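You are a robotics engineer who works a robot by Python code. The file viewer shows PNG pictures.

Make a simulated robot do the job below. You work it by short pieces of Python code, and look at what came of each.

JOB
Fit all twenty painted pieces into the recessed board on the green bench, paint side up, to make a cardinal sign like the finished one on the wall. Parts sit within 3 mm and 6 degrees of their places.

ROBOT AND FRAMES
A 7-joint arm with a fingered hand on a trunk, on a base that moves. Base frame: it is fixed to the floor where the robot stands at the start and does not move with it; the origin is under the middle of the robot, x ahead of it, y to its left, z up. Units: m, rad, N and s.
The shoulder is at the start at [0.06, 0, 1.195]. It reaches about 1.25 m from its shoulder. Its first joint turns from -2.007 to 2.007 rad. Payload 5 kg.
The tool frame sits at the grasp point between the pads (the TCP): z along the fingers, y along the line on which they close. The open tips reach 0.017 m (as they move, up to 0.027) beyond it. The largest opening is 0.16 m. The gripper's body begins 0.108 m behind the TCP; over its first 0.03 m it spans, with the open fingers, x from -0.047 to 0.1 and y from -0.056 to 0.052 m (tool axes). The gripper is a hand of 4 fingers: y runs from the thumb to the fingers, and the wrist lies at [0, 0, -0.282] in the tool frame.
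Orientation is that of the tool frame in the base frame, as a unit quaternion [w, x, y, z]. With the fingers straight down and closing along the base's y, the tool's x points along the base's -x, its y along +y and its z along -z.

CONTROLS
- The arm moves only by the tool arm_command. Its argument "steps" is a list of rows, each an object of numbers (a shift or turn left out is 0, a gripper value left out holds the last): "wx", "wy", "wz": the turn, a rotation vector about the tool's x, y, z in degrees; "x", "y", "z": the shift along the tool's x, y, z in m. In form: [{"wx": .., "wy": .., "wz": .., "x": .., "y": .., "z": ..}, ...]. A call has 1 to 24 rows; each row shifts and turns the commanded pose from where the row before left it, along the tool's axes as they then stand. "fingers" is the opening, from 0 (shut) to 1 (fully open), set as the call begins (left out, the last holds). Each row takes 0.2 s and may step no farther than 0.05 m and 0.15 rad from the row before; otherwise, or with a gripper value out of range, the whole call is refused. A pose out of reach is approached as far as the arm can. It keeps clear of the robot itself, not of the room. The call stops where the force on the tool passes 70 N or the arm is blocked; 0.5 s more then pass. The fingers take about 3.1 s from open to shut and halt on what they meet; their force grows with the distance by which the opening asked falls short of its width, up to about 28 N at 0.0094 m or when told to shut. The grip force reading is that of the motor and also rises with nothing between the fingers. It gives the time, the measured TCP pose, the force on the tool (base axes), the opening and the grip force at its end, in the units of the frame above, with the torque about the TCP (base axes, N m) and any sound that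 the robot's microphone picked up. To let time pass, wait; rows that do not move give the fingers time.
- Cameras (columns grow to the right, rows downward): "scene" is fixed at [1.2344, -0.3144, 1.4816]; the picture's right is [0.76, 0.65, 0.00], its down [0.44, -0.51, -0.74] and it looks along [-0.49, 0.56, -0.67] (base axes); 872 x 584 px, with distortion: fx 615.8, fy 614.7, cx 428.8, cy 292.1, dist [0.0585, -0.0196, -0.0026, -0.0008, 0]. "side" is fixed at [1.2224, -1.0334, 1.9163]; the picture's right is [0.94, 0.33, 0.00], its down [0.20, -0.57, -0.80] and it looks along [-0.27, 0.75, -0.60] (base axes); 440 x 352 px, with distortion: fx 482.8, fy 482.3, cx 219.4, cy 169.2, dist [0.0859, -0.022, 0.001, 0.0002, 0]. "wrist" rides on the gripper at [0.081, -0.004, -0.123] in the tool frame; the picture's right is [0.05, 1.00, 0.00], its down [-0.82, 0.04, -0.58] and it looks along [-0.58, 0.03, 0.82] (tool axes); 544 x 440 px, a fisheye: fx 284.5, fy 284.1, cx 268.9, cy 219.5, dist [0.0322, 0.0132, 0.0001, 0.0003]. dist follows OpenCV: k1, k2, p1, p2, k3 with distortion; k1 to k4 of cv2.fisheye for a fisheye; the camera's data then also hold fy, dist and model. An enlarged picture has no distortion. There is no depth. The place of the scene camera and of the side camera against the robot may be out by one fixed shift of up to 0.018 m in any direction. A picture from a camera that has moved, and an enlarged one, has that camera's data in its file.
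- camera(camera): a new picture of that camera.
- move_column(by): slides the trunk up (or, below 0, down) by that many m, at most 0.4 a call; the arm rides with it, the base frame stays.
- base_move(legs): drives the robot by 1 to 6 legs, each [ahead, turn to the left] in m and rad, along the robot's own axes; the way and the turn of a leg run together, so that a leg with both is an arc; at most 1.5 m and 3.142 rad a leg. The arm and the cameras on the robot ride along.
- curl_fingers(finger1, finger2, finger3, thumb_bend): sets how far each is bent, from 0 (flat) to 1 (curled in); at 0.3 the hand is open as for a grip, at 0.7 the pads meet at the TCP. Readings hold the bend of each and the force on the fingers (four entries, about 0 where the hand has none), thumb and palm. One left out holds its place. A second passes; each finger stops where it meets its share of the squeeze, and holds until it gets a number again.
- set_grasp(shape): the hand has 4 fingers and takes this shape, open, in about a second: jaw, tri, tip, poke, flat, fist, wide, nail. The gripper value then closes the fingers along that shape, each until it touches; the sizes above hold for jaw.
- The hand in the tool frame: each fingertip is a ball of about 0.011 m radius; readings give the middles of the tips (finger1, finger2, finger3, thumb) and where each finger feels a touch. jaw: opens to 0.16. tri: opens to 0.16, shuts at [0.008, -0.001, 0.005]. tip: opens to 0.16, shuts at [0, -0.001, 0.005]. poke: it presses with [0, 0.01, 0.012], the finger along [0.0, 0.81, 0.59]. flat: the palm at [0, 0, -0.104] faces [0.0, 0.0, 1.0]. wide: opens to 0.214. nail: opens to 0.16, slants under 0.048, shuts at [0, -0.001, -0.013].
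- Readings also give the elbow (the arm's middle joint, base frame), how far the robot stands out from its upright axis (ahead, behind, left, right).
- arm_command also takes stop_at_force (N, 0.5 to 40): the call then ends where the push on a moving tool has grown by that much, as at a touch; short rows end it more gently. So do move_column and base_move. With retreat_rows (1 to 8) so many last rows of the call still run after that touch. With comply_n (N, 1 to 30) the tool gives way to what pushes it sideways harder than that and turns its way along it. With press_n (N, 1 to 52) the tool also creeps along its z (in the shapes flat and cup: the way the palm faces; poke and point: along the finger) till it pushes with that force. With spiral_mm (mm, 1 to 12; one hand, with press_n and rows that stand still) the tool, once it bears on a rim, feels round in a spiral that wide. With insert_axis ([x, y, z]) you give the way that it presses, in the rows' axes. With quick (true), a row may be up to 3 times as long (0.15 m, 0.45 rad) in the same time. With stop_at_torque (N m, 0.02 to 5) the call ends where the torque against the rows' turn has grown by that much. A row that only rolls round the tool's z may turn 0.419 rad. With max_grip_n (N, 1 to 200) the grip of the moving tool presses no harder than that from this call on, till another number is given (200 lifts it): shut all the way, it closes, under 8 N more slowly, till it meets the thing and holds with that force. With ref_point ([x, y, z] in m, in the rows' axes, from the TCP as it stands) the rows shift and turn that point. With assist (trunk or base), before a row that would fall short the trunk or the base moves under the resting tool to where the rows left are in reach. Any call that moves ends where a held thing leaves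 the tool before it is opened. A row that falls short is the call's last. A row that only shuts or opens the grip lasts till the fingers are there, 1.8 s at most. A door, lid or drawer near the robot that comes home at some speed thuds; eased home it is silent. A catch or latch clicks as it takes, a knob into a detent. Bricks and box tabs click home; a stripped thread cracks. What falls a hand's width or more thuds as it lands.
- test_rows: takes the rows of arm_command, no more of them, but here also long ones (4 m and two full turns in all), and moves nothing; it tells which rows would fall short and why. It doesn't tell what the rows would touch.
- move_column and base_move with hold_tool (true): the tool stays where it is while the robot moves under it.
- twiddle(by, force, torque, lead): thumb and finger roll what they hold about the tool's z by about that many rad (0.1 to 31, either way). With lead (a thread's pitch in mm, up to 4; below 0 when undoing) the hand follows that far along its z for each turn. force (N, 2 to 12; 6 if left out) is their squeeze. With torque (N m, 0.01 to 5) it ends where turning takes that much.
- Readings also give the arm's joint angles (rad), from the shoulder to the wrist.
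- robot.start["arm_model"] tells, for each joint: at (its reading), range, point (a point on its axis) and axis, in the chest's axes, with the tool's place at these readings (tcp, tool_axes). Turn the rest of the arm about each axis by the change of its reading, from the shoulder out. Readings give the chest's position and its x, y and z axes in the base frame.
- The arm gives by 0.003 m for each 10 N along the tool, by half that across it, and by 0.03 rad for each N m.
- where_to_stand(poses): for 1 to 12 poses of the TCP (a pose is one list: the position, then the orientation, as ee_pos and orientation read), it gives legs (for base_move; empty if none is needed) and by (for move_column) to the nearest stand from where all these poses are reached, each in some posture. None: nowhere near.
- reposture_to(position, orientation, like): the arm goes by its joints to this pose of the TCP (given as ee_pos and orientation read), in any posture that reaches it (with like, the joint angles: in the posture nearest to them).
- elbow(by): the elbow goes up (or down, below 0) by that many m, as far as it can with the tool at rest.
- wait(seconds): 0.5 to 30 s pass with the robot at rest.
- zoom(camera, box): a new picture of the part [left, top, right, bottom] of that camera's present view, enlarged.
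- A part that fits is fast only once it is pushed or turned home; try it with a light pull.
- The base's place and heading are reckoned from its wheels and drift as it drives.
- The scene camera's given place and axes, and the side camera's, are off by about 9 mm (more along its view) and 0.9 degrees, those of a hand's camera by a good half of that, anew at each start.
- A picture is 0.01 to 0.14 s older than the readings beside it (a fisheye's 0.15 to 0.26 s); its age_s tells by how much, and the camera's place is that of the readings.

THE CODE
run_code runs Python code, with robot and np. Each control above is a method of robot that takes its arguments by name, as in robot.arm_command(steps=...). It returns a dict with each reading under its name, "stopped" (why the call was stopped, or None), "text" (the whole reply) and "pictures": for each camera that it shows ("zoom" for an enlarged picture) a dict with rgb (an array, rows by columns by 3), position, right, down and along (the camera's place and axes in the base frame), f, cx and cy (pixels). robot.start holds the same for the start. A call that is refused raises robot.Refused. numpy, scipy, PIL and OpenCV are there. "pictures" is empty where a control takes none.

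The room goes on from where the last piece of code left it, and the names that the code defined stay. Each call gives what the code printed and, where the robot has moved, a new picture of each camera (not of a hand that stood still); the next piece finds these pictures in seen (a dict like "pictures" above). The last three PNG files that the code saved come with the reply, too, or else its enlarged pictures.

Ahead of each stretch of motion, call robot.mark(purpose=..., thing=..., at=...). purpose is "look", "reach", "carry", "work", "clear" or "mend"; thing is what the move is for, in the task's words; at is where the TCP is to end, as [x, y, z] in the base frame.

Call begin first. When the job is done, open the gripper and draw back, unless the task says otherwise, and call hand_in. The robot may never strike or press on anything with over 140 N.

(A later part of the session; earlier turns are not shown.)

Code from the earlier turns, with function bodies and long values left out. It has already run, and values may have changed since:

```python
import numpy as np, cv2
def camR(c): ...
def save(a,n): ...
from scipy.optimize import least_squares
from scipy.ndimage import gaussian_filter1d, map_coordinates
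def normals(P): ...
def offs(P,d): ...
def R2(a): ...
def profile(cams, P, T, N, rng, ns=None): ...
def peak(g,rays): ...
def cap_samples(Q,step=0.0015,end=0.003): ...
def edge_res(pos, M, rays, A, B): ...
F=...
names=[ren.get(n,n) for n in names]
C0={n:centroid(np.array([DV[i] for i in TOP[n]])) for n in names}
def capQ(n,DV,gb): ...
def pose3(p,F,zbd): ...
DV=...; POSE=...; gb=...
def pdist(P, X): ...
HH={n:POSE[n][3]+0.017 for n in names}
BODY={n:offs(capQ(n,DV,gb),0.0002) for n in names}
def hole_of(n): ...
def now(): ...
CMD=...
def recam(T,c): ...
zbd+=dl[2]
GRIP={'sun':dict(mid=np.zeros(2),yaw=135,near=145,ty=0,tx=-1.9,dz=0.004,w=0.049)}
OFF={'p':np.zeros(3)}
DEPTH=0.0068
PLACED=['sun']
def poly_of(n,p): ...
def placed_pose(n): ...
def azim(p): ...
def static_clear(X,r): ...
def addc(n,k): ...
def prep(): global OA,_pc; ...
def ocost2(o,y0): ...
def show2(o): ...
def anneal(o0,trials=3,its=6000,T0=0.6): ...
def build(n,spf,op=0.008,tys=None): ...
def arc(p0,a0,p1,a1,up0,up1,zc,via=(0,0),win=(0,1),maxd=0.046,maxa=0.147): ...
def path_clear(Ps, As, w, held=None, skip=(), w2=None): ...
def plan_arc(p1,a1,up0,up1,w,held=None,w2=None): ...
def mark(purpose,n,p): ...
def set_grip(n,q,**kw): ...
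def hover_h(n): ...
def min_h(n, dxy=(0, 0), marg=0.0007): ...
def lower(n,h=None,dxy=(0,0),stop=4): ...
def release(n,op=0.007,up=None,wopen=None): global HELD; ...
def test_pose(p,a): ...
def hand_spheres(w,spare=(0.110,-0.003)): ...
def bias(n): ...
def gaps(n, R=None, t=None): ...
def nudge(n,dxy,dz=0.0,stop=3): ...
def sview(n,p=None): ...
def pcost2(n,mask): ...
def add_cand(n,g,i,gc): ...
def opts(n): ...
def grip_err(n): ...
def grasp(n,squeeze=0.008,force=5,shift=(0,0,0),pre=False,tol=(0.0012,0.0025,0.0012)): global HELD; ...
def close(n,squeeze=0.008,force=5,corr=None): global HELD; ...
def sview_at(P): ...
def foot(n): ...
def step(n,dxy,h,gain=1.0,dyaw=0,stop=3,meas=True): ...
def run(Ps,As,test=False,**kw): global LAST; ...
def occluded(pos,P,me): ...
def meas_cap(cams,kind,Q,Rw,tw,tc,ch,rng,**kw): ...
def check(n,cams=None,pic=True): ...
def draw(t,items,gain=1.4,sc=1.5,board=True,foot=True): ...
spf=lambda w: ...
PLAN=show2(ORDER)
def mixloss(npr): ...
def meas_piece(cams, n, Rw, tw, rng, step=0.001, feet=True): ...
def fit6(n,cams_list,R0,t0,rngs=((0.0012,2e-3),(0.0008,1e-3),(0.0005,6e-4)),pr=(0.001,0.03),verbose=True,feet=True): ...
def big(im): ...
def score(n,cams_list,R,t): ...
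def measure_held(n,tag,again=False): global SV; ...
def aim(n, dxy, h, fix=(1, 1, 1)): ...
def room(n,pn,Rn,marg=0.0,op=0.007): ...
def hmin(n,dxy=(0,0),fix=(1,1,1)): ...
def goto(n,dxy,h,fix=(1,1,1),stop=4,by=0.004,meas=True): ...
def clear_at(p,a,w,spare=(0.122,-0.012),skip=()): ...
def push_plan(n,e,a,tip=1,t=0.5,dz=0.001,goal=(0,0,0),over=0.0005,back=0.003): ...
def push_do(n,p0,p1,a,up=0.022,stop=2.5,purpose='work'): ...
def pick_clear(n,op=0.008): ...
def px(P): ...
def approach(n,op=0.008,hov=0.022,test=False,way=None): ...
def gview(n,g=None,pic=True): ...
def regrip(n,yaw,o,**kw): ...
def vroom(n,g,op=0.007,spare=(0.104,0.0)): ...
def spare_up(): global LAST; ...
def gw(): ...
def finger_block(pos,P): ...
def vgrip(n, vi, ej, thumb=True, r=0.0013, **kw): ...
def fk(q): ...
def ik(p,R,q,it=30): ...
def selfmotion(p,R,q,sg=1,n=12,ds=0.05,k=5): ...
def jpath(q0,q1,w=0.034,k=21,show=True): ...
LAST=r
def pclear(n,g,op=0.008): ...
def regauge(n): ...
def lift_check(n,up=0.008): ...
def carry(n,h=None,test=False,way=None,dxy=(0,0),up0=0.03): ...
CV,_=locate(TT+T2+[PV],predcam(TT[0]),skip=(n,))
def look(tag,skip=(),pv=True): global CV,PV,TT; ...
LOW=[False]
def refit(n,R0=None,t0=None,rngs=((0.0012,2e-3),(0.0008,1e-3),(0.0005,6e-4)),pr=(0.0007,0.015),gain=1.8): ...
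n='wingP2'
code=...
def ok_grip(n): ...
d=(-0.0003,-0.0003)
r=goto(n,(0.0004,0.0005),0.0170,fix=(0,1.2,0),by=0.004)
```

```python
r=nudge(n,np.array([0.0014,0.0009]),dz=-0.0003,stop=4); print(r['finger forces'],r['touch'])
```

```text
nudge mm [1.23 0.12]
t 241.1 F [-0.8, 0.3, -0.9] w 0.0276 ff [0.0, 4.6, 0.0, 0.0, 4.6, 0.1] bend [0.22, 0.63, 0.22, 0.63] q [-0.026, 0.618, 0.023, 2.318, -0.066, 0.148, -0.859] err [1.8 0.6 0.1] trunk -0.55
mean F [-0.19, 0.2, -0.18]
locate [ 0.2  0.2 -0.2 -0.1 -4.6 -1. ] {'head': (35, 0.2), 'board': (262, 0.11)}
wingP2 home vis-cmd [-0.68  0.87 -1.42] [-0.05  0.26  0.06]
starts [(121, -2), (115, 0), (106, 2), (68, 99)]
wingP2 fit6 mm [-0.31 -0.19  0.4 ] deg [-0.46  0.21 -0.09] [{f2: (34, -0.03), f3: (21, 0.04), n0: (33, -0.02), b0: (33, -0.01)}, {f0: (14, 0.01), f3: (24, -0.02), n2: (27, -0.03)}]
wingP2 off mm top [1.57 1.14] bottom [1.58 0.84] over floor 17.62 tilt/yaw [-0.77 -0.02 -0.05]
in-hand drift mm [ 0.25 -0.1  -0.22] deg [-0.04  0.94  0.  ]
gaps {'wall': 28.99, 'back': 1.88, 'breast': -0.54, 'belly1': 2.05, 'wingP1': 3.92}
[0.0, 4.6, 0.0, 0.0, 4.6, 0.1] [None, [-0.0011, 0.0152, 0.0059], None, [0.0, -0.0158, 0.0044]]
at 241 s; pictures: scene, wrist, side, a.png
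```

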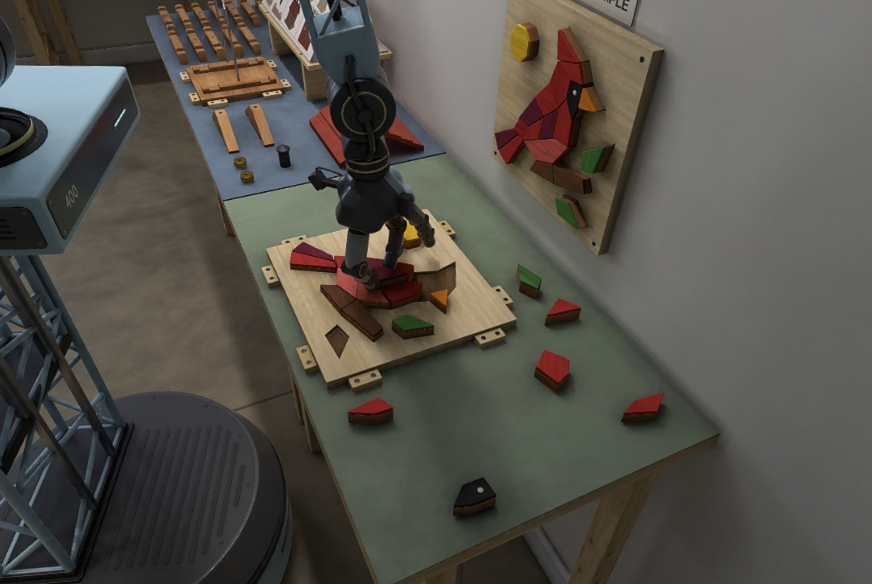

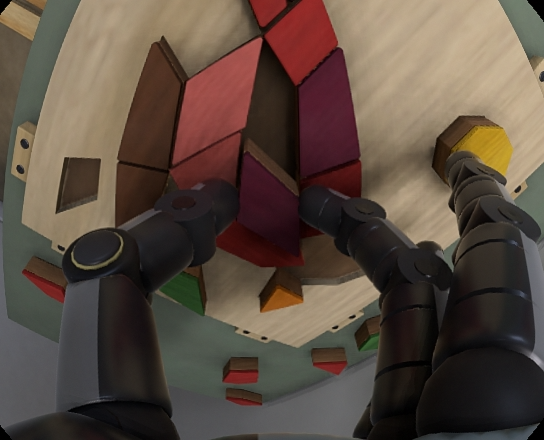

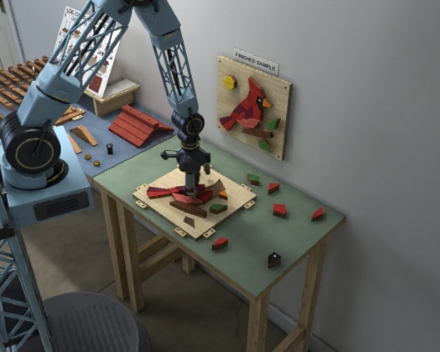

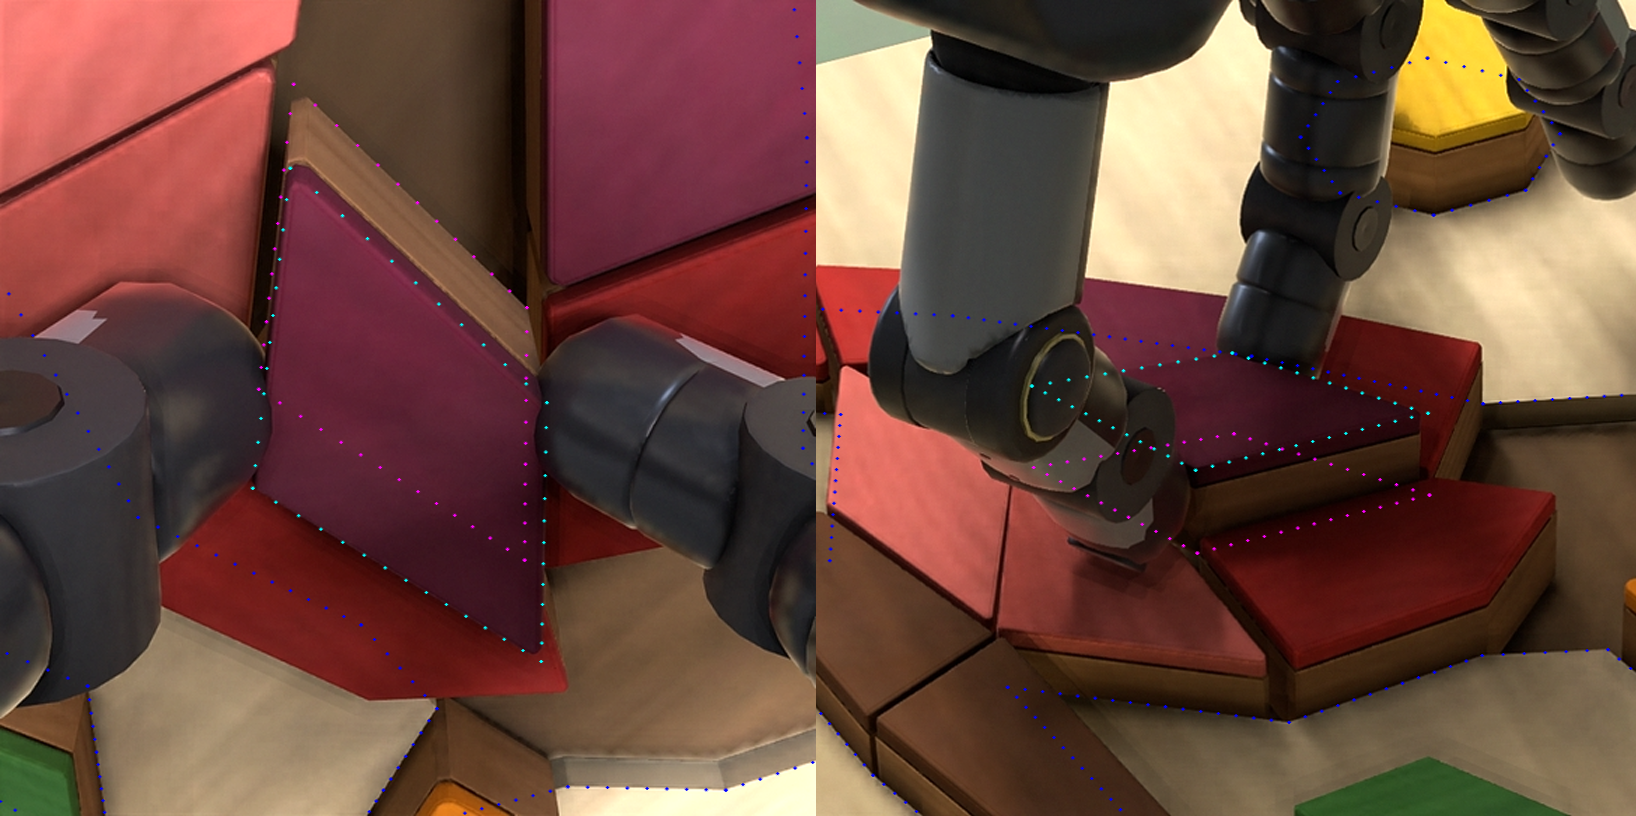

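```python
release(n,op=0.008); print(LAST.get('sound'))
for m in ('breast','back','belly1','belly2','wingP1','rump'): check(m,pic=False)
```

```text
t 243.3 F [0.4, -0.6, -0.6] w 0.0387 ff [0.1, 0.0, 0.2, 0.0, 0.1, 0.1] bend [0.02, 0.6, 0.01, 0.6] q [-0.023, 0.6, 0.024, 2.321, -0.068, 0.162, -0.86] err [ 1.  -0.3 -2. ] trunk -0.55
locate [-1.1 -0.7 -1.5  0.1 -5.1 -0.9] {'head': (24, 0.16), 'board': (279, 0.12)}
wingP2 up vis-cmd [-1.22  0.07 -2.49] [-0.04  0.29  0.05]
wingP2 fit6 mm [-1.03 -0.4   0.12] deg [-0.17 -0.07 -2.18] [{f2: (40, -0.02), f3: (35, 0.06), n0: (33, -0.02), b0: (27, -0.06)}, {f0: (12, 0.03), f3: (35, -0.0)}]
wingP2 off mm top [-0.77 -0.79] bottom [-0.72 -0.84] over floor 0.12 tilt/yaw [-0.12 -0.14 -2.18]
wingP2 seated at [-0.57 -0.65] -2.35
None
breast fit6 mm [0.79 0.79 0.43] deg [-0.12 -0.01 -0.19] [{f2: (33, -0.01), f3: (25, 0.02), n1: (19, 0.05)}, {f0: (41, 0.01), f4: (18, -0.01), n1: (30, -0.01), n2: (33, -0.07), n3: (25, 0.1), b3: (21, -0.0)}]
breast off mm top [0.4  1.04] bottom [0.42 1.  ] over floor 0.43 tilt/yaw [-0.11 -0.06 -0.19]
breast seated at [0.41 1.03] -0.16
back fit6 mm [0.31 0.63 0.47] deg [-0.63  0.69 -0.05] [{f2: (13, -0.0), f3: (24, 0.03), n0: (13, -0.08), n1: (32, 0.0)}, {f0: (20, 0.03), f3: (27, -0.05), n2: (32, -0.01), b2: (13, 0.04)}]
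back off mm top [0.02 0.7 ] bottom [-0.12  0.36] over floor 0.48 tilt/yaw [-0.86  0.37 -0.05]
back seated at [0.05 0.78] -0.35
belly1 fit6 mm [ 1.2  -3.35  2.9 ] deg [0.26 0.43 0.08] [{n0: (41, -0.01)}, {f0: (37, 0.01), f2: (31, -0.0), f3: (6, 0.04), n1: (44, 0.01)}]
belly1 off mm top [ 2.47 -2.57] bottom [ 2.29 -2.55] over floor 2.9 tilt/yaw [0.06 0.5  0.08]
belly1 seated at [ 1.75 -2.58] 0.05
belly2 fit6 mm [-1.45  0.71 -0.76] deg [-0.14 -0.22 -0.94] [{f1: (42, -0.01), f2: (41, 0.0), f3: (40, -0.03)}, {f0: (36, 0.01), f3: (27, 0.17)}]
belly2 off mm top [-1.61  0.05] bottom [-1.52  0.04] over floor -0.76 tilt/yaw [-0.04 -0.26 -0.94]
belly2 seated at [-1.54  0.13] -1.24
wingP1 fit6 mm [-0.3   0.87 -0.43] deg [0.54 0.93 0.77] [{f2: (30, -0.02), f3: (54, -0.17), n1: (42, -0.06)}, {f3: (33, 0.02)}]
wingP1 off mm top [-0.62  0.67] bottom [-1.03  0.71] over floor -0.42 tilt/yaw [0.11 1.07 0.77]
wingP1 seated at [-0.36  1.32] 0.32
rump fit6 mm [ 0.55 -0.03  0.  ] deg [-0.1   0.11  0.12] [{f2: (23, -0.01), f3: (23, -0.0)}, {f3: (9, 0.01), n0: (27, -0.22), b0: (4, -0.11)}]
rump off mm top [0.51 0.2 ] bottom [0.49 0.15] over floor 0.0 tilt/yaw [-0.14  0.06  0.12]
rump seated at [0.81 0.61] -0.04
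at 243 s; pictures: scene, wrist, side, a.png
```

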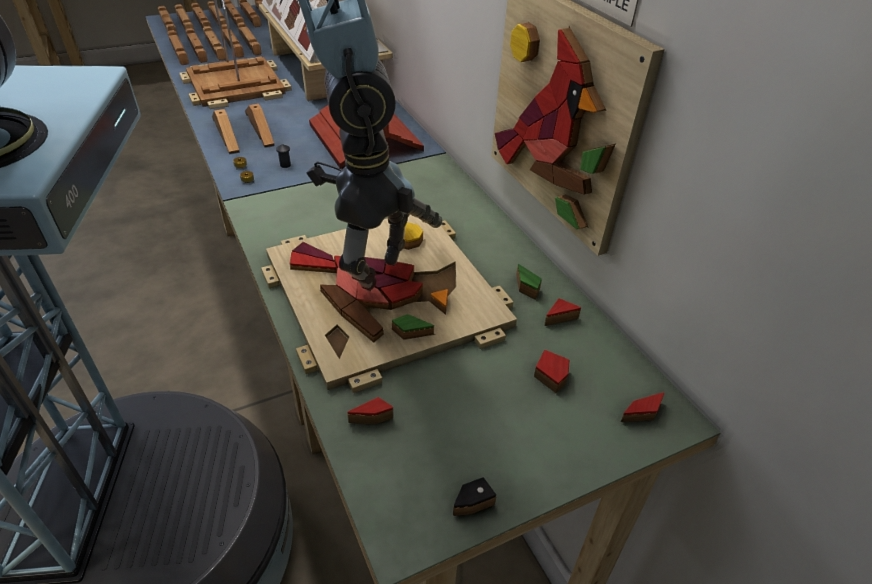

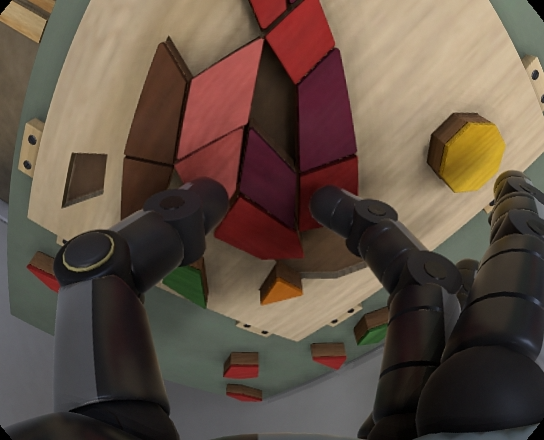

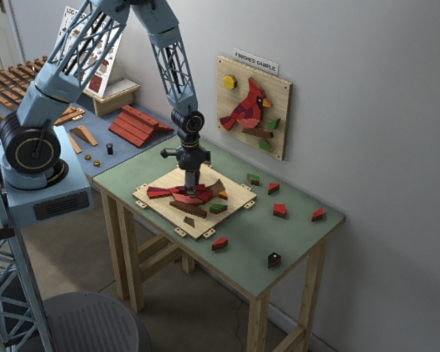

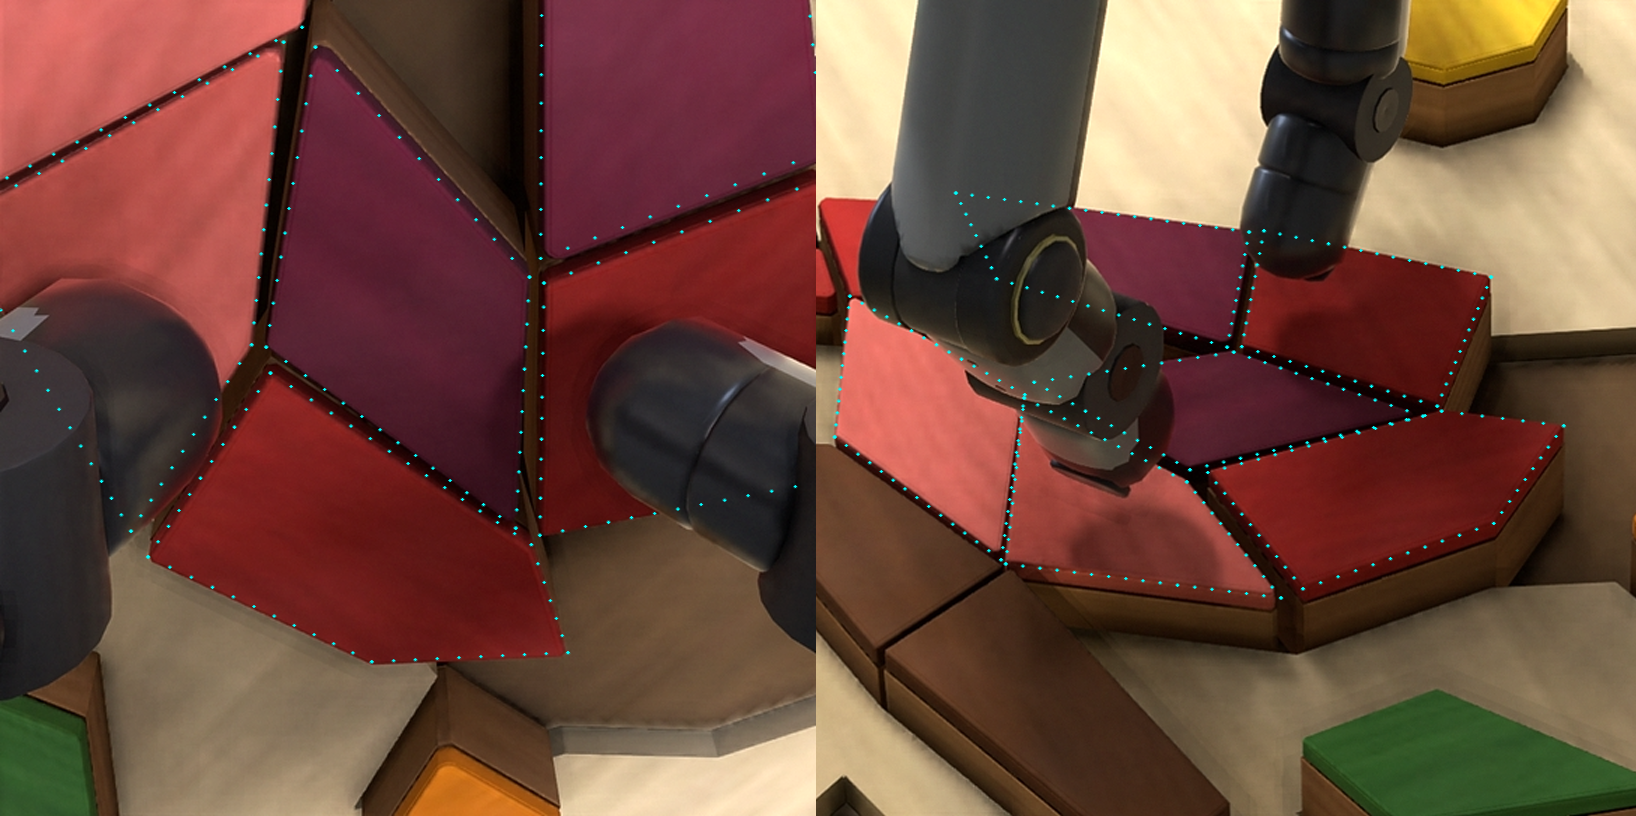

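```python
code='''
def meas_top(cams,n,Rw,tw,rng,step=0.001):
    # outline of the top face: the first clear step in colour going out from the inside
    Q=offs(capQ(n,DV,gb),-0.0002); pos=cams[0]['position']; E,S=cap_samples(Q,step); n3=np.hstack([normals(Q),np.zeros((len(Q),1))])[E]@Rw.T
    Q3=np.c_[Q,np.full(len(Q),-0.0005)]; A=Q3[E]; B=Q3[(E+1)%len(Q)]; P=(A+S[:,None]*(B-A))@Rw.T+tw; T=(B-A)@Rw.T; T/=np.linalg.norm(T,axis=1,keepdims=True)
    face=-((P-pos)*n3).sum(1)/np.linalg.norm(P-pos,axis=1); ok=~occluded(pos,P,n)&~finger_block(pos,P)&(face<0.12)
    prof,rays,o2=profile(cams,P,T,n3,rng); ok&=o2; prof,rays,A,B,E=prof[ok],rays[ok],A[ok],B[ok],E[ok]
    if len(E)==0: return np.zeros((0,3)),A,B,E
    sig=max(1.0,0.00016/(rng/40)); D=gaussian_filter1d(prof,sig,axis=1,order=1,mode='nearest')*sig*2.5; g=np.linalg.norm(D,axis=2)
    mx=g.max(1,keepdims=True); loc=(g>=np.roll(g,1,1))&(g>=np.roll(g,-1,1))&(g>0.45*mx); loc[:,0]=loc[:,-1]=False; j=np.argmax(loc,1)
    w=np.abs(np.arange(g.shape[1])[None]-j[:,None])<=1; r,b,good=peak(np.where(w,g,-1e3),rays); good&=(b>6)&loc.any(1)
    return r[good],A[good],B[good],E[good]
def seat_fit(n,cams_list,rngs=((0.0016,2e-3),(0.001,1e-3),(0.0008,7e-4)),freez=False,p=None):
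    p=(POSE[n] if p is None else p).copy(); p[3]=HH[n]-DEPTH; p0=p.copy()
    for rng,sg in rngs:
        Ms=[meas_top(cams,n,*pose3(p,F,zbd),rng) for cams in cams_list]
        def fun(x,det=False):
            Rw,t=pose3(x,F,zbd); out=[]
            for cams,(r_,a,b,E) in zip(cams_list,Ms):
                pos=cams[0]['position']; k=np.linalg.norm(t-pos)/0.15
                out.append(edge_res(pos,camR(cams[0]),r_,a@Rw.T+t,b@Rw.T+t)/(sg*k**-0.6) if len(E)>3 else np.zeros(0))
            if det: return out
            return np.concatenate(out+[2*(x-p0)/np.array([0.001,0.001,0.03,0.002 if freez else 0.00002])])
        p=least_squares(fun,p,loss=mixloss(4),x_scale=[0.001,0.001,0.03,0.001]).x
    o=fun(p,True); info=[{int(e):(int((m[3]==e).sum()),round(float(np.median(r[m[3]==e]))*sg*150,2)) for e in set(m[3]) if (m[3]==e).sum()>3} if len(r) else {} for m,r in zip(Ms,o)]
    print(n,'at',((p[:2]-C0[n])*1000).round(2),round(np.degrees(p[2]),2),'z',round((p[3]-p0[3])*1000,2),info); return p
'''
exec(code); open('lib.py','a').write(code)
POSE['belly1'][:3]=np.r_[C0['belly1']+[-0.00032,-0.00153],0.0007]; POSE['wingP1'][:3]=np.r_[C0['wingP1']+[-0.0008,-0.0001],0.002]
Z=[robot.zoom(camera='wrist',box=[x0,y0,x0+120,y0+96])['pictures']['zoom'] for x0,y0 in ((215,15),(160,60),(260,60))]
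WC=recam([PV]+Z+TT,CV); SV=sview_at(pose3(placed_pose('wingR'),F,zbd)[1])
for m in ('wingP2','wingP1','rump','belly2','belly1','back','breast','branchL','branchR'): POSE[m]=seat_fit(m,[WC,[SV]])
it=[(m,*pose3(POSE[m],F,zbd)) for m in PLACED]
z=robot.zoom(camera='wrist',box=[195,10,365,200])['pictures']['zoom']
save(draw(recam([z],CV)[0],it,sc=2.2,foot=False),'a.png')
```

```text
wingP2 at [-0.66 -0.81] -2.07 z 0.01 [{1: (33, 0.04), 2: (40, 0.04), 3: (35, 0.06)}, {0: (12, 0.12), 3: (35, 0.04)}]
wingP1 at [-0.74  0.35] 0.14 z 0.01 [{1: (41, 0.35), 2: (29, 0.07), 3: (53, 0.03)}, {2: (24, -0.15), 3: (33, 0.02)}]
rump at [0.75 0.52] -0.67 z 0.0 [{0: (27, -0.02), 1: (23, 0.07), 2: (23, -0.13), 3: (23, 0.15)}, {0: (27, -0.02), 3: (11, 0.05)}]
belly2 at [-1.68  0.11] -1.15 z 0.0 [{0: (35, 0.01), 1: (42, 0.03), 2: (40, 0.05), 3: (40, 0.03)}, {0: (35, -0.04), 2: (33, -0.09), 3: (35, -0.11)}]
belly1 at [-1.   -1.57] 0.15 z 0.0 [{1: (12, 0.36), 2: (8, 0.03), 3: (34, -0.02)}, {0: (37, 0.04), 2: (31, 0.04), 3: (6, 0.03)}]
back at [-0.45  0.62] 0.03 z 0.0 [{1: (35, 0.02), 2: (12, 0.32), 3: (27, 0.03)}, {0: (21, 0.02), 3: (27, 0.0)}]
breast at [0.61 1.73] 0.4 z 0.01 [{2: (33, 0.06), 3: (25, -0.02), 4: (18, 0.0)}, {0: (41, 0.22), 4: (18, 0.0)}]
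branchL at [ 0.33 -0.5 ] -0.09 z 0.01 [{0: (63, 0.01), 1: (25, 0.02)}, {2: (43, 0.28), 3: (19, 0.26)}]
branchR at [-0.45 -0.22] -0.17 z 0.01 [{0: (50, 0.02), 2: (15, 0.19)}, {2: (34, 0.34), 3: (25, 0.03)}]
at 243 s; pictures: a.png
```

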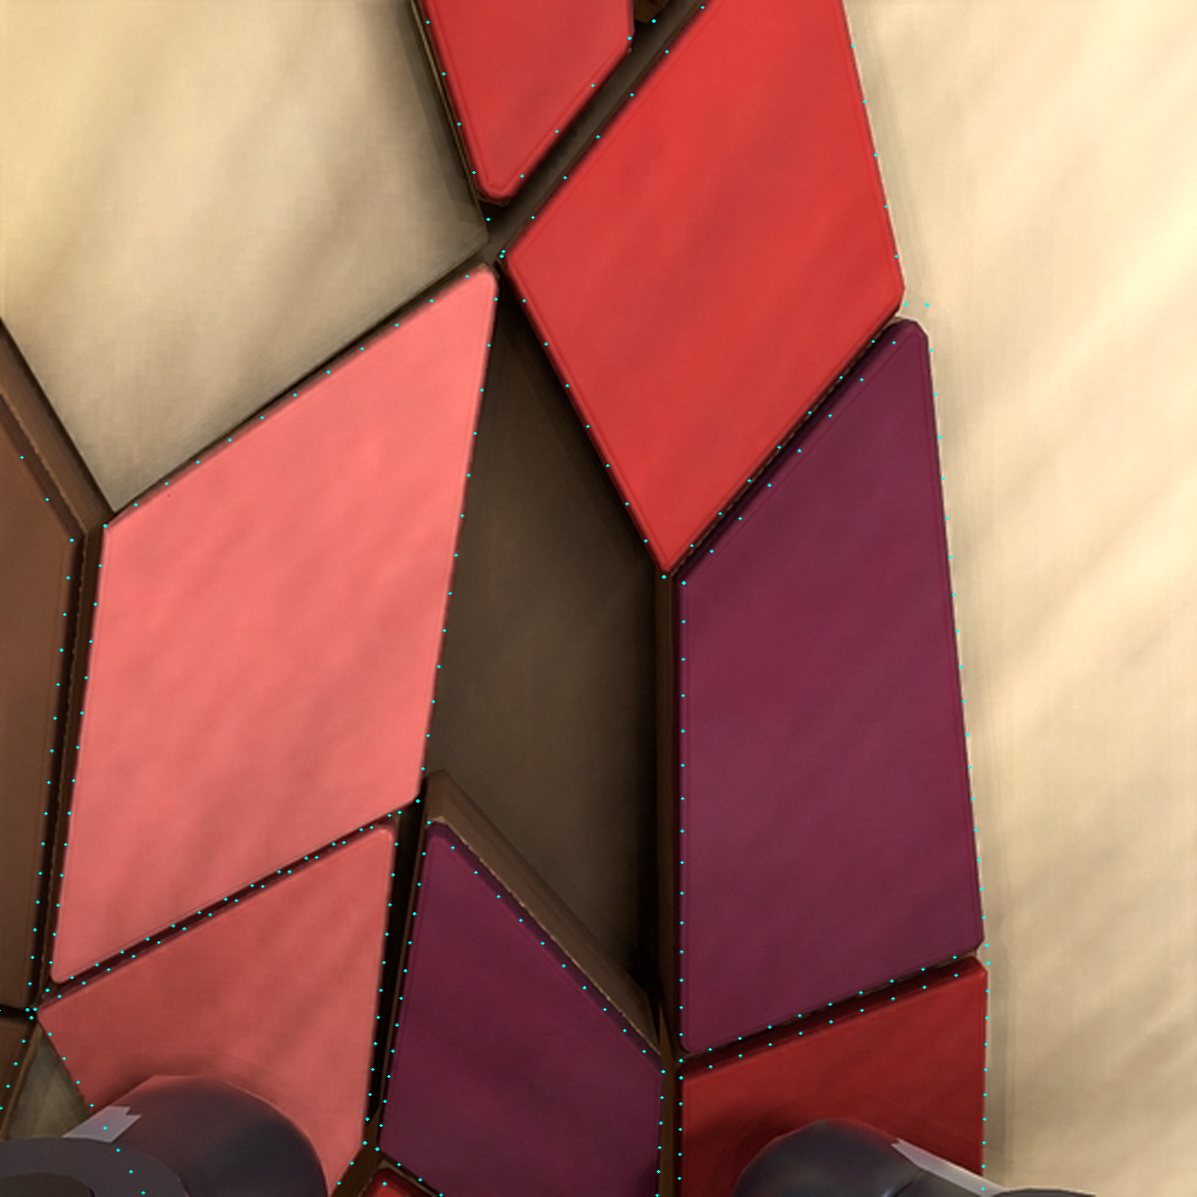

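```python
code='''
def gapsat(n,p,r=0.0015):
    B=offs(BODY[n],-r); L=np.linspace(0,1,10)[:-1,None,None]; B=(B+L*(np.roll(B,-1,0)-B)).reshape(-1,2); X=B@R2(p[2]).T+C0[n]+p[:2]
    out={'wall':(-pdist(hole_of(n),X)[0]).min()-r}
    for m in PLACED:
        if m!=n and np.linalg.norm(C0[m]-C0[n])<0.09:
            Q=offs(poly_of(m,POSE[m]),-r); d=min(pdist(Q,X)[0].min(),pdist(offs(BODY[n],-r)@R2(p[2]).T+C0[n]+p[:2],Q)[0].min())-2*r
            if d<0.004: out[m]=d
    return out
def bestfit(n):
    from scipy.optimize import minimize
    f=lambda x:np.log(np.sum(np.exp(-np.array(list(gapsat(n,x*[0.001,0.001,0.03]).values()))/0.0001)))
    x=minimize(f,np.zeros(3),method='Nelder-Mead',options=dict(initial_simplex=np.vstack([np.zeros(3),0.6*np.eye(3)]),xatol=0.01)).x*[0.001,0.001,0.03]
    print(n,'best at',(x[:2]*1000).round(2),round(np.degrees(x[2]),2),{k:round(float(v)*1000,2) for k,v in gapsat(n,x).items()}); return x
'''
exec(code); open('lib.py','a').write(code)
POSE['breast'][:3]=np.r_[C0['breast']+[0.0004,0.00105],0.0]
x=bestfit('wingR')
for m in ('leafD','crest','wingR','head','neck','mask'):
    print(m,(BODY[m]*1000).round(1).tolist(),np.degrees(np.arctan2(*normals(BODY[m]).T[::-1])).round(1),round(np.degrees(POSE[m][2]),1),POSE[m][:2].round(3),{k:np.round(PLAN[m][k],4).tolist() for k in ('yaw','ty','tx','ypick','yplace','w')})
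n='leafD'; set_grip(n,PLAN[n]); gview(n); pclear(n,GRIP[n]); vroom(n,GRIP[n],spare=(0.1,0.002))
```

```text
wingR best at [-0.38  0.46] 0.2 {'wall': 3.91, 'rump': -0.32, 'belly2': -0.18, 'belly1': 3.35, 'wingP1': 0.99, 'wingP2': -0.31}
leafD [[-15.9, -13.8], [36.6, -10.0], [1.8, 17.2], [-29.4, 9.4]] [ -85.8   52.1  103.9 -149.7] -167.5 [0.092 0.216] {'yaw': 40.0, 'ty': 20, 'tx': -5.39, 'ypick': 232.4535, 'yplace': 40.0, 'w': 0.034}
crest [[-12.4, -16.8], [34.0, -5.2], [-21.9, 21.8]] [ -75.9   64.2 -166.1] -72.2 [0.174 0.225] {'yaw': 84.0, 'ty': -25, 'tx': -2.9313, 'ypick': 11.8439, 'yplace': 84.0, 'w': 0.0234}
wingR [[-16.3, -0.8], [-25.8, -27.8], [15.2, -6.2], [20.8, 32.1]] [160.6 -62.2  -8.3 131.6] 42.6 [0.373 0.22 ] {'yaw': 124.0, 'ty': 0, 'tx': -2.9843, 'ypick': 166.5582, 'yplace': 124.0, 'w': 0.0226}
head [[-0.5, -11.4], [27.1, -9.4], [11.5, 13.8], [-34.9, 2.1]] [ -85.9   34.   104.1 -111.4] 83.1 [ 0.231 -0.112] {'yaw': 50.0, 'ty': 0, 'tx': -2.7826, 'ypick': 133.0924, 'yplace': 50.0, 'w': 0.0259}
neck [[-24.8, -6.3], [6.5, -31.9], [19.9, -12.2], [21.9, 15.1], [-13.1, 28.9]] [-129.2  -34.3   -4.2   68.6  161.6] 56.0 [0.268 0.146] {'yaw': 350.0, 'ty': 8, 'tx': -2.0888, 'ypick': 46.0, 'yplace': -10.0, 'w': 0.0423}
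mask [[-15.3, -7.5], [4.4, -31.0], [12.2, -9.5], [14.3, 21.7], [-13.3, 19.7]] [-140.1  -20.    -3.8   94.1  175.8] 1.4 [ 0.394 -0.049] {'yaw': 356.0, 'ty': 0, 'tx': -2.6982, 'ypick': -2.6283, 'yplace': -4.0, 'w': 0.0275}
do -3.0 {'fa': 12.8, 'm1': 11.6, 'm2': 1.6, 'com': 0.9, 'w': 35.2, 'j1': 1.0, 'j2': 3.0}
do -1.5 {'fa': 12.8, 'm1': 10.0, 'm2': 3.1, 'com': 2.4, 'w': 34.6, 'j1': 1.0, 'j2': 3.0}
do 0 {'fa': 12.8, 'm1': 8.5, 'm2': 4.6, 'com': 3.9, 'w': 34.0, 'j1': 1.0, 'j2': 3.0}
do 1.5 {'fa': 12.9, 'm1': 7.0, 'm2': 6.1, 'com': 5.4, 'w': 33.5, 'j1': 1.0, 'j2': 3.0}
do 3.0 {'fa': 12.9, 'm1': 5.4, 'm2': 7.7, 'com': 6.9, 'w': 32.9, 'j1': 1.0, 'j2': 3.0}
tool x (shift +x) points along [-0.64  0.77]  do+ along [-0.64  0.77]
pick 232 wall 13.8 {'static': 0.8} place {'board': (2.4, [6, -37, 17]), 'leafU': (1.3, [30, 97, -7])}
at 243 s; pictures: g.png
```

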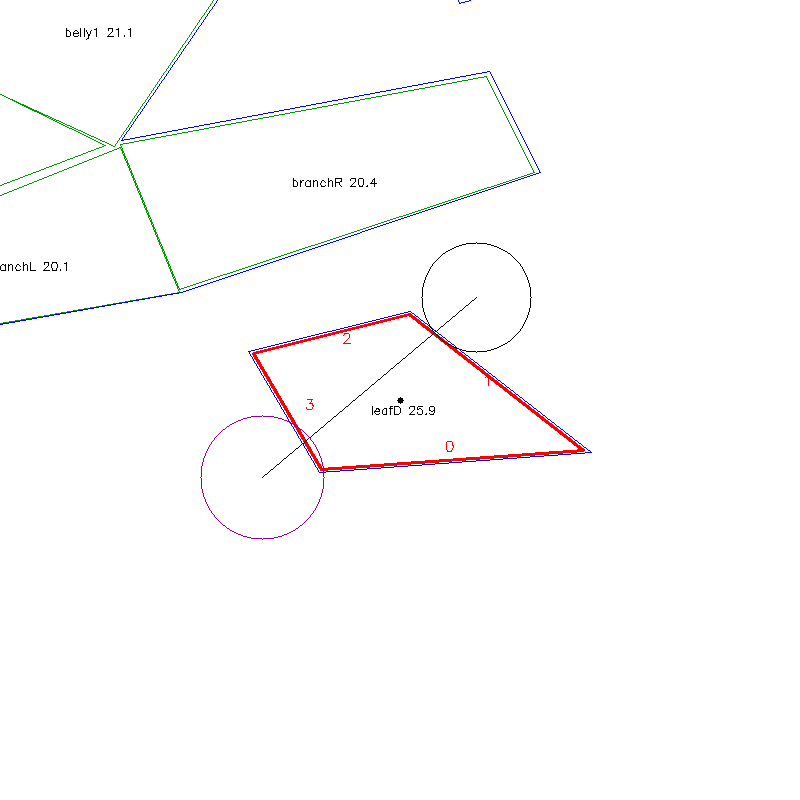

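```python
import copy
P0=copy.deepcopy(POSE); PL0=list(PLACED); G2={}
def vplace(m): POSE[m]=placed_pose(m); PLACED.append(m)
try:
    m='wingR'; set_grip(m,PLAN[m]); o0=GRIP[m]['mid']@np.array([-np.sin(np.radians(124)),np.cos(np.radians(124))]); print(o0)
    for ty in (0,4,8): g=regrip(m,124.7,o0,ty=ty,dz=0.002); pclear(m,g); vroom(m,g,spare=(0.1,0.002))
    vplace(m)
    m='head'; set_grip(m,PLAN[m]); print('head')
    for o in (-0.004,-0.0055):
        for tx in (-3,-5): g=regrip(m,99.1,o,dz=0.0028,tx=tx); pclear(m,g); vroom(m,g,spare=(0.1,0.002))
    vplace(m)
    m='leafD'; set_grip(m,PLAN[m]); print('leafD')
    for yaw,o in ((41,0.004),(38,0.003),(35,0.002)):
        for ty,tx in ((16,-5.4),(20,-5.4),(20,-7)): g=regrip(m,yaw,o,dz=0.0035,tx=tx,ty=ty); print(ty,tx,end=' '); pclear(m,g); vroom(m,g,spare=(0.1,0.002))
    vplace(m)
    m='crest'; set_grip(m,PLAN[m]); print('crest')
    for ty in (-20,-25,-30): g=vgrip(m,0,1,True,ty=ty,dz=0.0025); pclear(m,g); vroom(m,g,spare=(0.1,0.002))
    vplace(m)
    m='neck'; set_grip(m,PLAN[m]); print('neck'); g=GRIP[m]; o0=g['mid']@np.array([-np.sin(np.radians(g['yaw'])),np.cos(np.radians(g['yaw']))])
    for ty in (0,8): g=regrip(m,348.7,o0,ty=ty,dz=0.002); pclear(m,g); vroom(m,g,spare=(0.1,0.002))
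    vplace(m)
    m='mask'; set_grip(m,PLAN[m]); print('mask'); pclear(m,GRIP[m]); vroom(m,GRIP[m],spare=(0.1,0.002))
finally:
    POSE.update(P0); PLACED[:]=PL0
```

```text
0.002000000000000015
yaw 124.7 o 2.0 {'fa': 6.9, 'm1': 13.3, 'm2': 9.7, 'com': 0.7, 'w': 22.6} pick 167 wall 11.0 {'static': 4.0} place {'belly2': (15.9, [-6, -31, 17]), 'sun': (7.4, [-30, 100, 2]), 'wingP1': (16.1, [-6, 21, 18])}
yaw 124.7 o 2.0 {'fa': 6.9, 'm1': 13.3, 'm2': 9.7, 'com': 0.7, 'w': 22.6} pick 167 wall 12.3 {'static': 3.6} place {'belly2': (16.3, [6, -31, 17]), 'sun': (5.3, [-30, 100, 2]), 'wingP1': (16.5, [6, 21, 18])}
yaw 124.7 o 2.0 {'fa': 6.9, 'm1': 13.3, 'm2': 9.7, 'com': 0.7, 'w': 22.6} pick 167 wall 13.8 {'static': 3.2} place {'belly2': (16.6, [6, -31, 17]), 'sun': (3.2, [-30, 100, 2]), 'wingP1': (16.8, [6, 21, 18])}
head
yaw 99.1 o -4.0 {'fa': 5.0, 'm1': 8.6, 'm2': 7.3, 'com': 5.0, 'w': 22.7} pick 182 wall 299.3 {'branchR': 5.9} place {}
yaw 99.1 o -4.0 {'fa': 5.0, 'm1': 8.6, 'm2': 7.3, 'com': 5.0, 'w': 22.7} pick 182 wall 298.9 {'static': 5.4} place {}
yaw 99.1 o -5.5 {'fa': 5.0, 'm1': 7.1, 'm2': 8.8, 'com': 6.5, 'w': 23.0} pick 182 wall 297.8 {'branchR': 4.5} place {}
yaw 99.1 o -5.5 {'fa': 5.0, 'm1': 7.1, 'm2': 8.8, 'com': 6.5, 'w': 23.0} pick 182 wall 297.4 {'static': 5.4} place {}
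leafD
yaw 41 o 4.0 {'fa': 11.2, 'm1': 10.1, 'm2': 2.0, 'com': 1.9, 'w': 34.8} 16 -5.4 pick 233 wall 5.9 {'static': 2.5, 'head': -3.3} place {'board': (2.7, [6, -38, 17]), 'leafU': (-0.5, [30, 97, -7])}
yaw 41 o 4.0 {'fa': 11.2, 'm1': 10.1, 'm2': 2.0, 'com': 1.9, 'w': 34.8} 20 -5.4 pick 233 wall 12.3 {'static': 0.4, 'head': -5.7} place {'board': (2.8, [6, -38, 17]), 'leafU': (1.8, [30, 97, -7])}
yaw 41 o 4.0 {'fa': 11.2, 'm1': 10.1, 'm2': 2.0, 'com': 1.9, 'w': 34.8} 20 -7 pick 233 wall 9.8 {'static': 2.9, 'head': -2.3} place {'board': (3.8, [6, -38, 17]), 'leafU': (-0.8, [30, 97, -7])}
yaw 38 o 3.0 {'fa': 16.0, 'm1': 12.5, 'm2': 2.7, 'com': 0.8, 'w': 35.2} 16 -5.4 pick 230 wall 5.9 {'static': 2.5, 'head': -3.1} place {'board': (2.7, [6, -38, 17])}
yaw 38 o 3.0 {'fa': 16.0, 'm1': 12.5, 'm2': 2.7, 'com': 0.8, 'w': 35.2} 20 -5.4 pick 230 wall 12.7 {'static': 0.4, 'head': -5.6} place {'board': (2.9, [6, -38, 17])}
yaw 38 o 3.0 {'fa': 16.0, 'm1': 12.5, 'm2': 2.7, 'com': 0.8, 'w': 35.2} 20 -7 pick 230 wall 10.3 {'static': 2.9, 'head': -2.2} place {'board': (3.9, [6, -38, 17])}
yaw 35 o 2.0 {'fa': 20.8, 'm1': 14.9, 'm2': 3.3, 'com': 0.2, 'w': 35.8} 16 -5.4 pick 227 wall 5.9 {'static': 2.5, 'head': -1.0} place {'board': (2.7, [6, -38, 17])}
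yaw 35 o 2.0 {'fa': 20.8, 'm1': 14.9, 'm2': 3.3, 'com': 0.2, 'w': 35.8} 20 -5.4 pick 227 wall 13.1 {'static': 0.4, 'head': -3.2} place {'board': (2.9, [6, -38, 17])}
yaw 35 o 2.0 {'fa': 20.8, 'm1': 14.9, 'm2': 3.3, 'com': 0.2, 'w': 35.8} 20 -7 pick 227 wall 10.9 {'static': 2.9, 'head': -0.3} place {'board': (3.9, [6, -38, 17])}
crest
yaw 64.2 w 30.1 com -3.7 edge margins 36.5 25.6 corner cone 39.9 50.4
pick -8 wall -6.3 {'static': 5.7, 'neck': 0.7} place {'board': (1.1, [-6, -35, 17]), 'head': (6.9, [0, -28, 4])}
yaw 64.2 w 30.1 com -3.7 edge margins 36.5 25.6 corner cone 39.9 50.4
pick -8 wall 7.8 {'static': 5.6, 'neck': -1.4} place {'board': (1.2, [-6, -35, 17]), 'head': (7.0, [0, -28, 4])}
yaw 64.2 w 30.1 com -3.7 edge margins 36.5 25.6 corner cone 39.9 50.4
pick -8 wall 22.0 {'static': 5.6, 'neck': -2.9} place {'board': (1.1, [-6, -35, 17]), 'head': (7.1, [0, -28, 4])}
neck
yaw 348.7 o 2.0 {'fa': 7.1, 'm1': 8.8, 'm2': 11.8, 'com': 0.6, 'w': 42.3} pick 45 wall 30.5 {} place {'board': (0.4, [-6, -42, 17]), 'leafU': (7.0, [-30, 100, 2])}
yaw 348.7 o 2.0 {'fa': 7.1, 'm1': 8.8, 'm2': 11.8, 'com': 0.6, 'w': 42.3} pick 45 wall 28.8 {'static': 5.7} place {'board': (1.1, [6, -42, 17]), 'leafU': (2.4, [-30, 100, 2]), 'beak': (-0.7, [0, 40, -2])}
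mask
pick -3 wall 199.6 {} place {'neck': (16.9, [-6, -34, 17]), 'beak': (16.5, [6, 24, 18])}
at 243 s; pictures: none, as the robot has not moved
```

```python
import inspect
L=open('lib.py').read()
import re
def lastdef(name):
    ms=[m.start() for m in re.finditer(r'^def '+name+r'\(',L,re.M)]
    if not ms: return name+' not in lib'
    s=ms[-1]; m=re.search(r'^\S',L[s+4:].split('\n',1)[1],re.M)
    first=L[s:].split('\n',1)[0]
    return first+'\n'+L[s+len(first)+1:s+len(first)+1+(m.start() if m else 9999)]
for f in ['release','run','pick_pose','place_pose','set_grip','hover_h','pclear','vgrip','toolR','decomp','down','line','settle','still','mark','aim','plan_arc','to_cmd','grips','piece_err','save','note_cal']:
    print(lastdef(f))
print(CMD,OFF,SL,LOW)
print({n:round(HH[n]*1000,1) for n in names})
```

```text
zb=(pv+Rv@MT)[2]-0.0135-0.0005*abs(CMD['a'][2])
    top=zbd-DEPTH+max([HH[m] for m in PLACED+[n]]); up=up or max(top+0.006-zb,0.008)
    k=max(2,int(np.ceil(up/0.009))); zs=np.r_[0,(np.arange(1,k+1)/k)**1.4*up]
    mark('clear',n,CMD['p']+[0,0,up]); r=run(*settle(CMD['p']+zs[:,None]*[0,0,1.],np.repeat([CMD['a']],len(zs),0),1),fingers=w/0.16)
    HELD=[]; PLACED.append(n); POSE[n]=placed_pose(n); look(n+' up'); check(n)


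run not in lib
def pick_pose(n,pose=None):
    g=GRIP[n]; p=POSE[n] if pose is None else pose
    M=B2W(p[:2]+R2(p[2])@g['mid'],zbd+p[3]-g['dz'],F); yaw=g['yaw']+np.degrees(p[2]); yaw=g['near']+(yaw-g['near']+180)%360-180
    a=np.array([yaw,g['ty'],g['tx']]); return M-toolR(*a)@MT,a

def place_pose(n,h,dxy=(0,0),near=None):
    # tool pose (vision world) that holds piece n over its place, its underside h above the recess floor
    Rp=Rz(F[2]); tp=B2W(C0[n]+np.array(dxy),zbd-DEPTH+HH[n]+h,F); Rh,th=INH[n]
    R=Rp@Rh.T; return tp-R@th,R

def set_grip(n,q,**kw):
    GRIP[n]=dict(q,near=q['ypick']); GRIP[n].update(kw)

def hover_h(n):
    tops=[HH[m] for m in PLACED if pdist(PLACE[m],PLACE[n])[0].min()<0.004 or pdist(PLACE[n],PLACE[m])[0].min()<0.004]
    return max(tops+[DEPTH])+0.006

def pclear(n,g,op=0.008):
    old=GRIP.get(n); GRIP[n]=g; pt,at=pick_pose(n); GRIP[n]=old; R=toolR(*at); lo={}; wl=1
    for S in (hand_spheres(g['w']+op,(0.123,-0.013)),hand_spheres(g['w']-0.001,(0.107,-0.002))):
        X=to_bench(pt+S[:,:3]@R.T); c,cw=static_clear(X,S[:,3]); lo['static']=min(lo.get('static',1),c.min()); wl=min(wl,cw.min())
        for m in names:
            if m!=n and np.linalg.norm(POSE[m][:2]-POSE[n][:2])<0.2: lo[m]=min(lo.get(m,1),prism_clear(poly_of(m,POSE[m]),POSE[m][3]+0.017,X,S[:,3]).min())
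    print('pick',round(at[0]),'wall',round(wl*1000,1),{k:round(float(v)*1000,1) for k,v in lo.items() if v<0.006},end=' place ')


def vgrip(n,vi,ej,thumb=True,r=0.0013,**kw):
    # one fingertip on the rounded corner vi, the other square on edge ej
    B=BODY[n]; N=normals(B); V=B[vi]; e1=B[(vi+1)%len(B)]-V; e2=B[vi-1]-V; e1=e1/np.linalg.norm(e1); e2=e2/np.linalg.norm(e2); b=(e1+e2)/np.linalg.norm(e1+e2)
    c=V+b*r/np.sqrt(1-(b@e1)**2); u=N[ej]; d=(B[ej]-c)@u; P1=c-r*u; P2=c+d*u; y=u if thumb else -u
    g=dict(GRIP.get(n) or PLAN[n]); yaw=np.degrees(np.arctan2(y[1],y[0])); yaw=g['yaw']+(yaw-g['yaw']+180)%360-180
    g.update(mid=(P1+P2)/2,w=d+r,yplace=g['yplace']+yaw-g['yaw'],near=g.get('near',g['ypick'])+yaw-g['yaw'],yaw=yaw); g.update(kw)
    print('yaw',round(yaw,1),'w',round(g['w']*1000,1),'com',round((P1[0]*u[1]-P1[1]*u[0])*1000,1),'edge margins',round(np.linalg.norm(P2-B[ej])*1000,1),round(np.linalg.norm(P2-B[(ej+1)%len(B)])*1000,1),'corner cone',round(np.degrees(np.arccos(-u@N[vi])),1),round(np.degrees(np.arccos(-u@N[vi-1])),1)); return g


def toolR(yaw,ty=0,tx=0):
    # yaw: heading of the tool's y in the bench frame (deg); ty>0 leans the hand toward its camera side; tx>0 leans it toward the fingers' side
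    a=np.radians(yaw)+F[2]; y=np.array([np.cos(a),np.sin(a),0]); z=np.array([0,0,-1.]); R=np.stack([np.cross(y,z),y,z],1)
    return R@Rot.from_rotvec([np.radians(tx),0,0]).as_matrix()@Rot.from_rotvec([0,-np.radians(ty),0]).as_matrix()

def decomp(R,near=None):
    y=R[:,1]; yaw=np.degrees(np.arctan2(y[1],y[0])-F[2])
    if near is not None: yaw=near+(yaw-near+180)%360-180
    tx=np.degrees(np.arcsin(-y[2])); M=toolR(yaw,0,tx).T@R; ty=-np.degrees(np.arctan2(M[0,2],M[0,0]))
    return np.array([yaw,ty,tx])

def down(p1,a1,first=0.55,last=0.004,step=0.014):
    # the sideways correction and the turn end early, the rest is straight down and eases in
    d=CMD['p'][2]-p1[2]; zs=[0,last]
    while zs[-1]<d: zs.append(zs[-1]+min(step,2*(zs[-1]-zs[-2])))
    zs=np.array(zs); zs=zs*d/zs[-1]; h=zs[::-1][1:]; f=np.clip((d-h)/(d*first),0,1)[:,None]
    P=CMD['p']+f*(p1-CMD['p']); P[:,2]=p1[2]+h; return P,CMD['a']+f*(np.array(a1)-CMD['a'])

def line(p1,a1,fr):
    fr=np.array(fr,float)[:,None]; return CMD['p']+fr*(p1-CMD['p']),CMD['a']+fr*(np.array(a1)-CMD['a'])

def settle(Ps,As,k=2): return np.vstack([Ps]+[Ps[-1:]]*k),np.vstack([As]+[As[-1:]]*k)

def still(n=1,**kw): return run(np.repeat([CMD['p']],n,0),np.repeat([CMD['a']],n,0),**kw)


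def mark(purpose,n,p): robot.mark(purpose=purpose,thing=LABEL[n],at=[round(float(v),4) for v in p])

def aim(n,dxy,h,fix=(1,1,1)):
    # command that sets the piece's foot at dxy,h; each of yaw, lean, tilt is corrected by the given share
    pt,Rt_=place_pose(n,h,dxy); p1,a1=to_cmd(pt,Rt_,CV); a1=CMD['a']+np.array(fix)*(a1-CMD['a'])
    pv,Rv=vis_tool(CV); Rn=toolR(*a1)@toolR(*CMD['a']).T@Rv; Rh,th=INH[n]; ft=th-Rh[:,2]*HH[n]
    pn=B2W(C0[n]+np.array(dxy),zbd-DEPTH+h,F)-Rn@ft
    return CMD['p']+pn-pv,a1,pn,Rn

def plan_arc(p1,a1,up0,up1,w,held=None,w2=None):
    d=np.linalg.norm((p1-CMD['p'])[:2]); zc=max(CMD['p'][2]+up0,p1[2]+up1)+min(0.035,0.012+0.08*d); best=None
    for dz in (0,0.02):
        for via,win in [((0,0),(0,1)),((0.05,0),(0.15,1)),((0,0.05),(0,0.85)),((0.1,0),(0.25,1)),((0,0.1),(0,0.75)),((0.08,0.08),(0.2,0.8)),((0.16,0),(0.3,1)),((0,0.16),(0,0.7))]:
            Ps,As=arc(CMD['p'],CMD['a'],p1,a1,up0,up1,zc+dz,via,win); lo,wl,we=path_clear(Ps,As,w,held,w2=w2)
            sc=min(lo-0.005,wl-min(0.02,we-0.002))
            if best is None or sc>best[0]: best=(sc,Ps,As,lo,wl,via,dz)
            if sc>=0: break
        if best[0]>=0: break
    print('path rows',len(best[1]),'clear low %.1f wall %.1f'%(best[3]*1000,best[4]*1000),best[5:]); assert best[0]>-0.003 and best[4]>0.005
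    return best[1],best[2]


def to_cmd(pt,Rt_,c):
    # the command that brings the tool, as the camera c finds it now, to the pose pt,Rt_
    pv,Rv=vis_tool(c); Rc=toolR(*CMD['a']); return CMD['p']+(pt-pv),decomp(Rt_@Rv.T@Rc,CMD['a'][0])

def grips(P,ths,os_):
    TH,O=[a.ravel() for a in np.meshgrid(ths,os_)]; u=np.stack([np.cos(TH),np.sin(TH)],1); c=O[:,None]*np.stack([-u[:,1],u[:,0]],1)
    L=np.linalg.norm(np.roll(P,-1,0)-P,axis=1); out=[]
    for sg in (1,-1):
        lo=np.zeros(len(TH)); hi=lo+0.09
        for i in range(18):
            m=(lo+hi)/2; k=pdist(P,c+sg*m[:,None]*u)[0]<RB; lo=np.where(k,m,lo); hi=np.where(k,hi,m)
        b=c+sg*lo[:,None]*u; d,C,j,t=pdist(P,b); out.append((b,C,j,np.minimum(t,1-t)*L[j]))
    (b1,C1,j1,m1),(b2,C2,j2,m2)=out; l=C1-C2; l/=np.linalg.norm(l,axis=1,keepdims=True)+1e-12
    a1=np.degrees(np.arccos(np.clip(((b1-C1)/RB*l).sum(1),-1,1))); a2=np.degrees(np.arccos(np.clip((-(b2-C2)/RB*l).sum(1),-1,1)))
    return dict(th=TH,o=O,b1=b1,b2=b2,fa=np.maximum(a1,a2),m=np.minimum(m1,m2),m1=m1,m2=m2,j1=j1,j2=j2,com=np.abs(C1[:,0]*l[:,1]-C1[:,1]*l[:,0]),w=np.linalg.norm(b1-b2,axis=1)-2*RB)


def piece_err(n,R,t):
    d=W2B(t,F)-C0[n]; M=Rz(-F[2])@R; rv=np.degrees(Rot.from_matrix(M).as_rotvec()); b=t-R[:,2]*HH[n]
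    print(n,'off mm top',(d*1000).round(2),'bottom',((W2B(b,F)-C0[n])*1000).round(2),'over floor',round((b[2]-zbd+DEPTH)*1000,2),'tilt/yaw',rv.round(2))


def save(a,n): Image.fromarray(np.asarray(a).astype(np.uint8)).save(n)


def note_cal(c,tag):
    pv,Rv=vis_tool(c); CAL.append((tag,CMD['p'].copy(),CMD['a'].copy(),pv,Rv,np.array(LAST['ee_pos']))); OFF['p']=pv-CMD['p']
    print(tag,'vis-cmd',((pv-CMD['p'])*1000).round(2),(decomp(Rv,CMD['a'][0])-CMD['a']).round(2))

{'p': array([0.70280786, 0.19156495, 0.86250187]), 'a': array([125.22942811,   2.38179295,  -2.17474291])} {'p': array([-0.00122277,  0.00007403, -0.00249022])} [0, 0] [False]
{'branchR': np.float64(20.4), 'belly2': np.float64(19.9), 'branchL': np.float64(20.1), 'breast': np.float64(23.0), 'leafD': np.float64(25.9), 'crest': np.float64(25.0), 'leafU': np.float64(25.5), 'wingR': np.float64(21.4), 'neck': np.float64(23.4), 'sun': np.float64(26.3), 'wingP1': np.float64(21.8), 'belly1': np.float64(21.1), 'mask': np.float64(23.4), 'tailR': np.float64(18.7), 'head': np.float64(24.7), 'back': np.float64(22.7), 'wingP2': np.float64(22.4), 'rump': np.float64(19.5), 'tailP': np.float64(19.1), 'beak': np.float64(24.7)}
at 243 s; pictures: none, as the robot has not moved
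```

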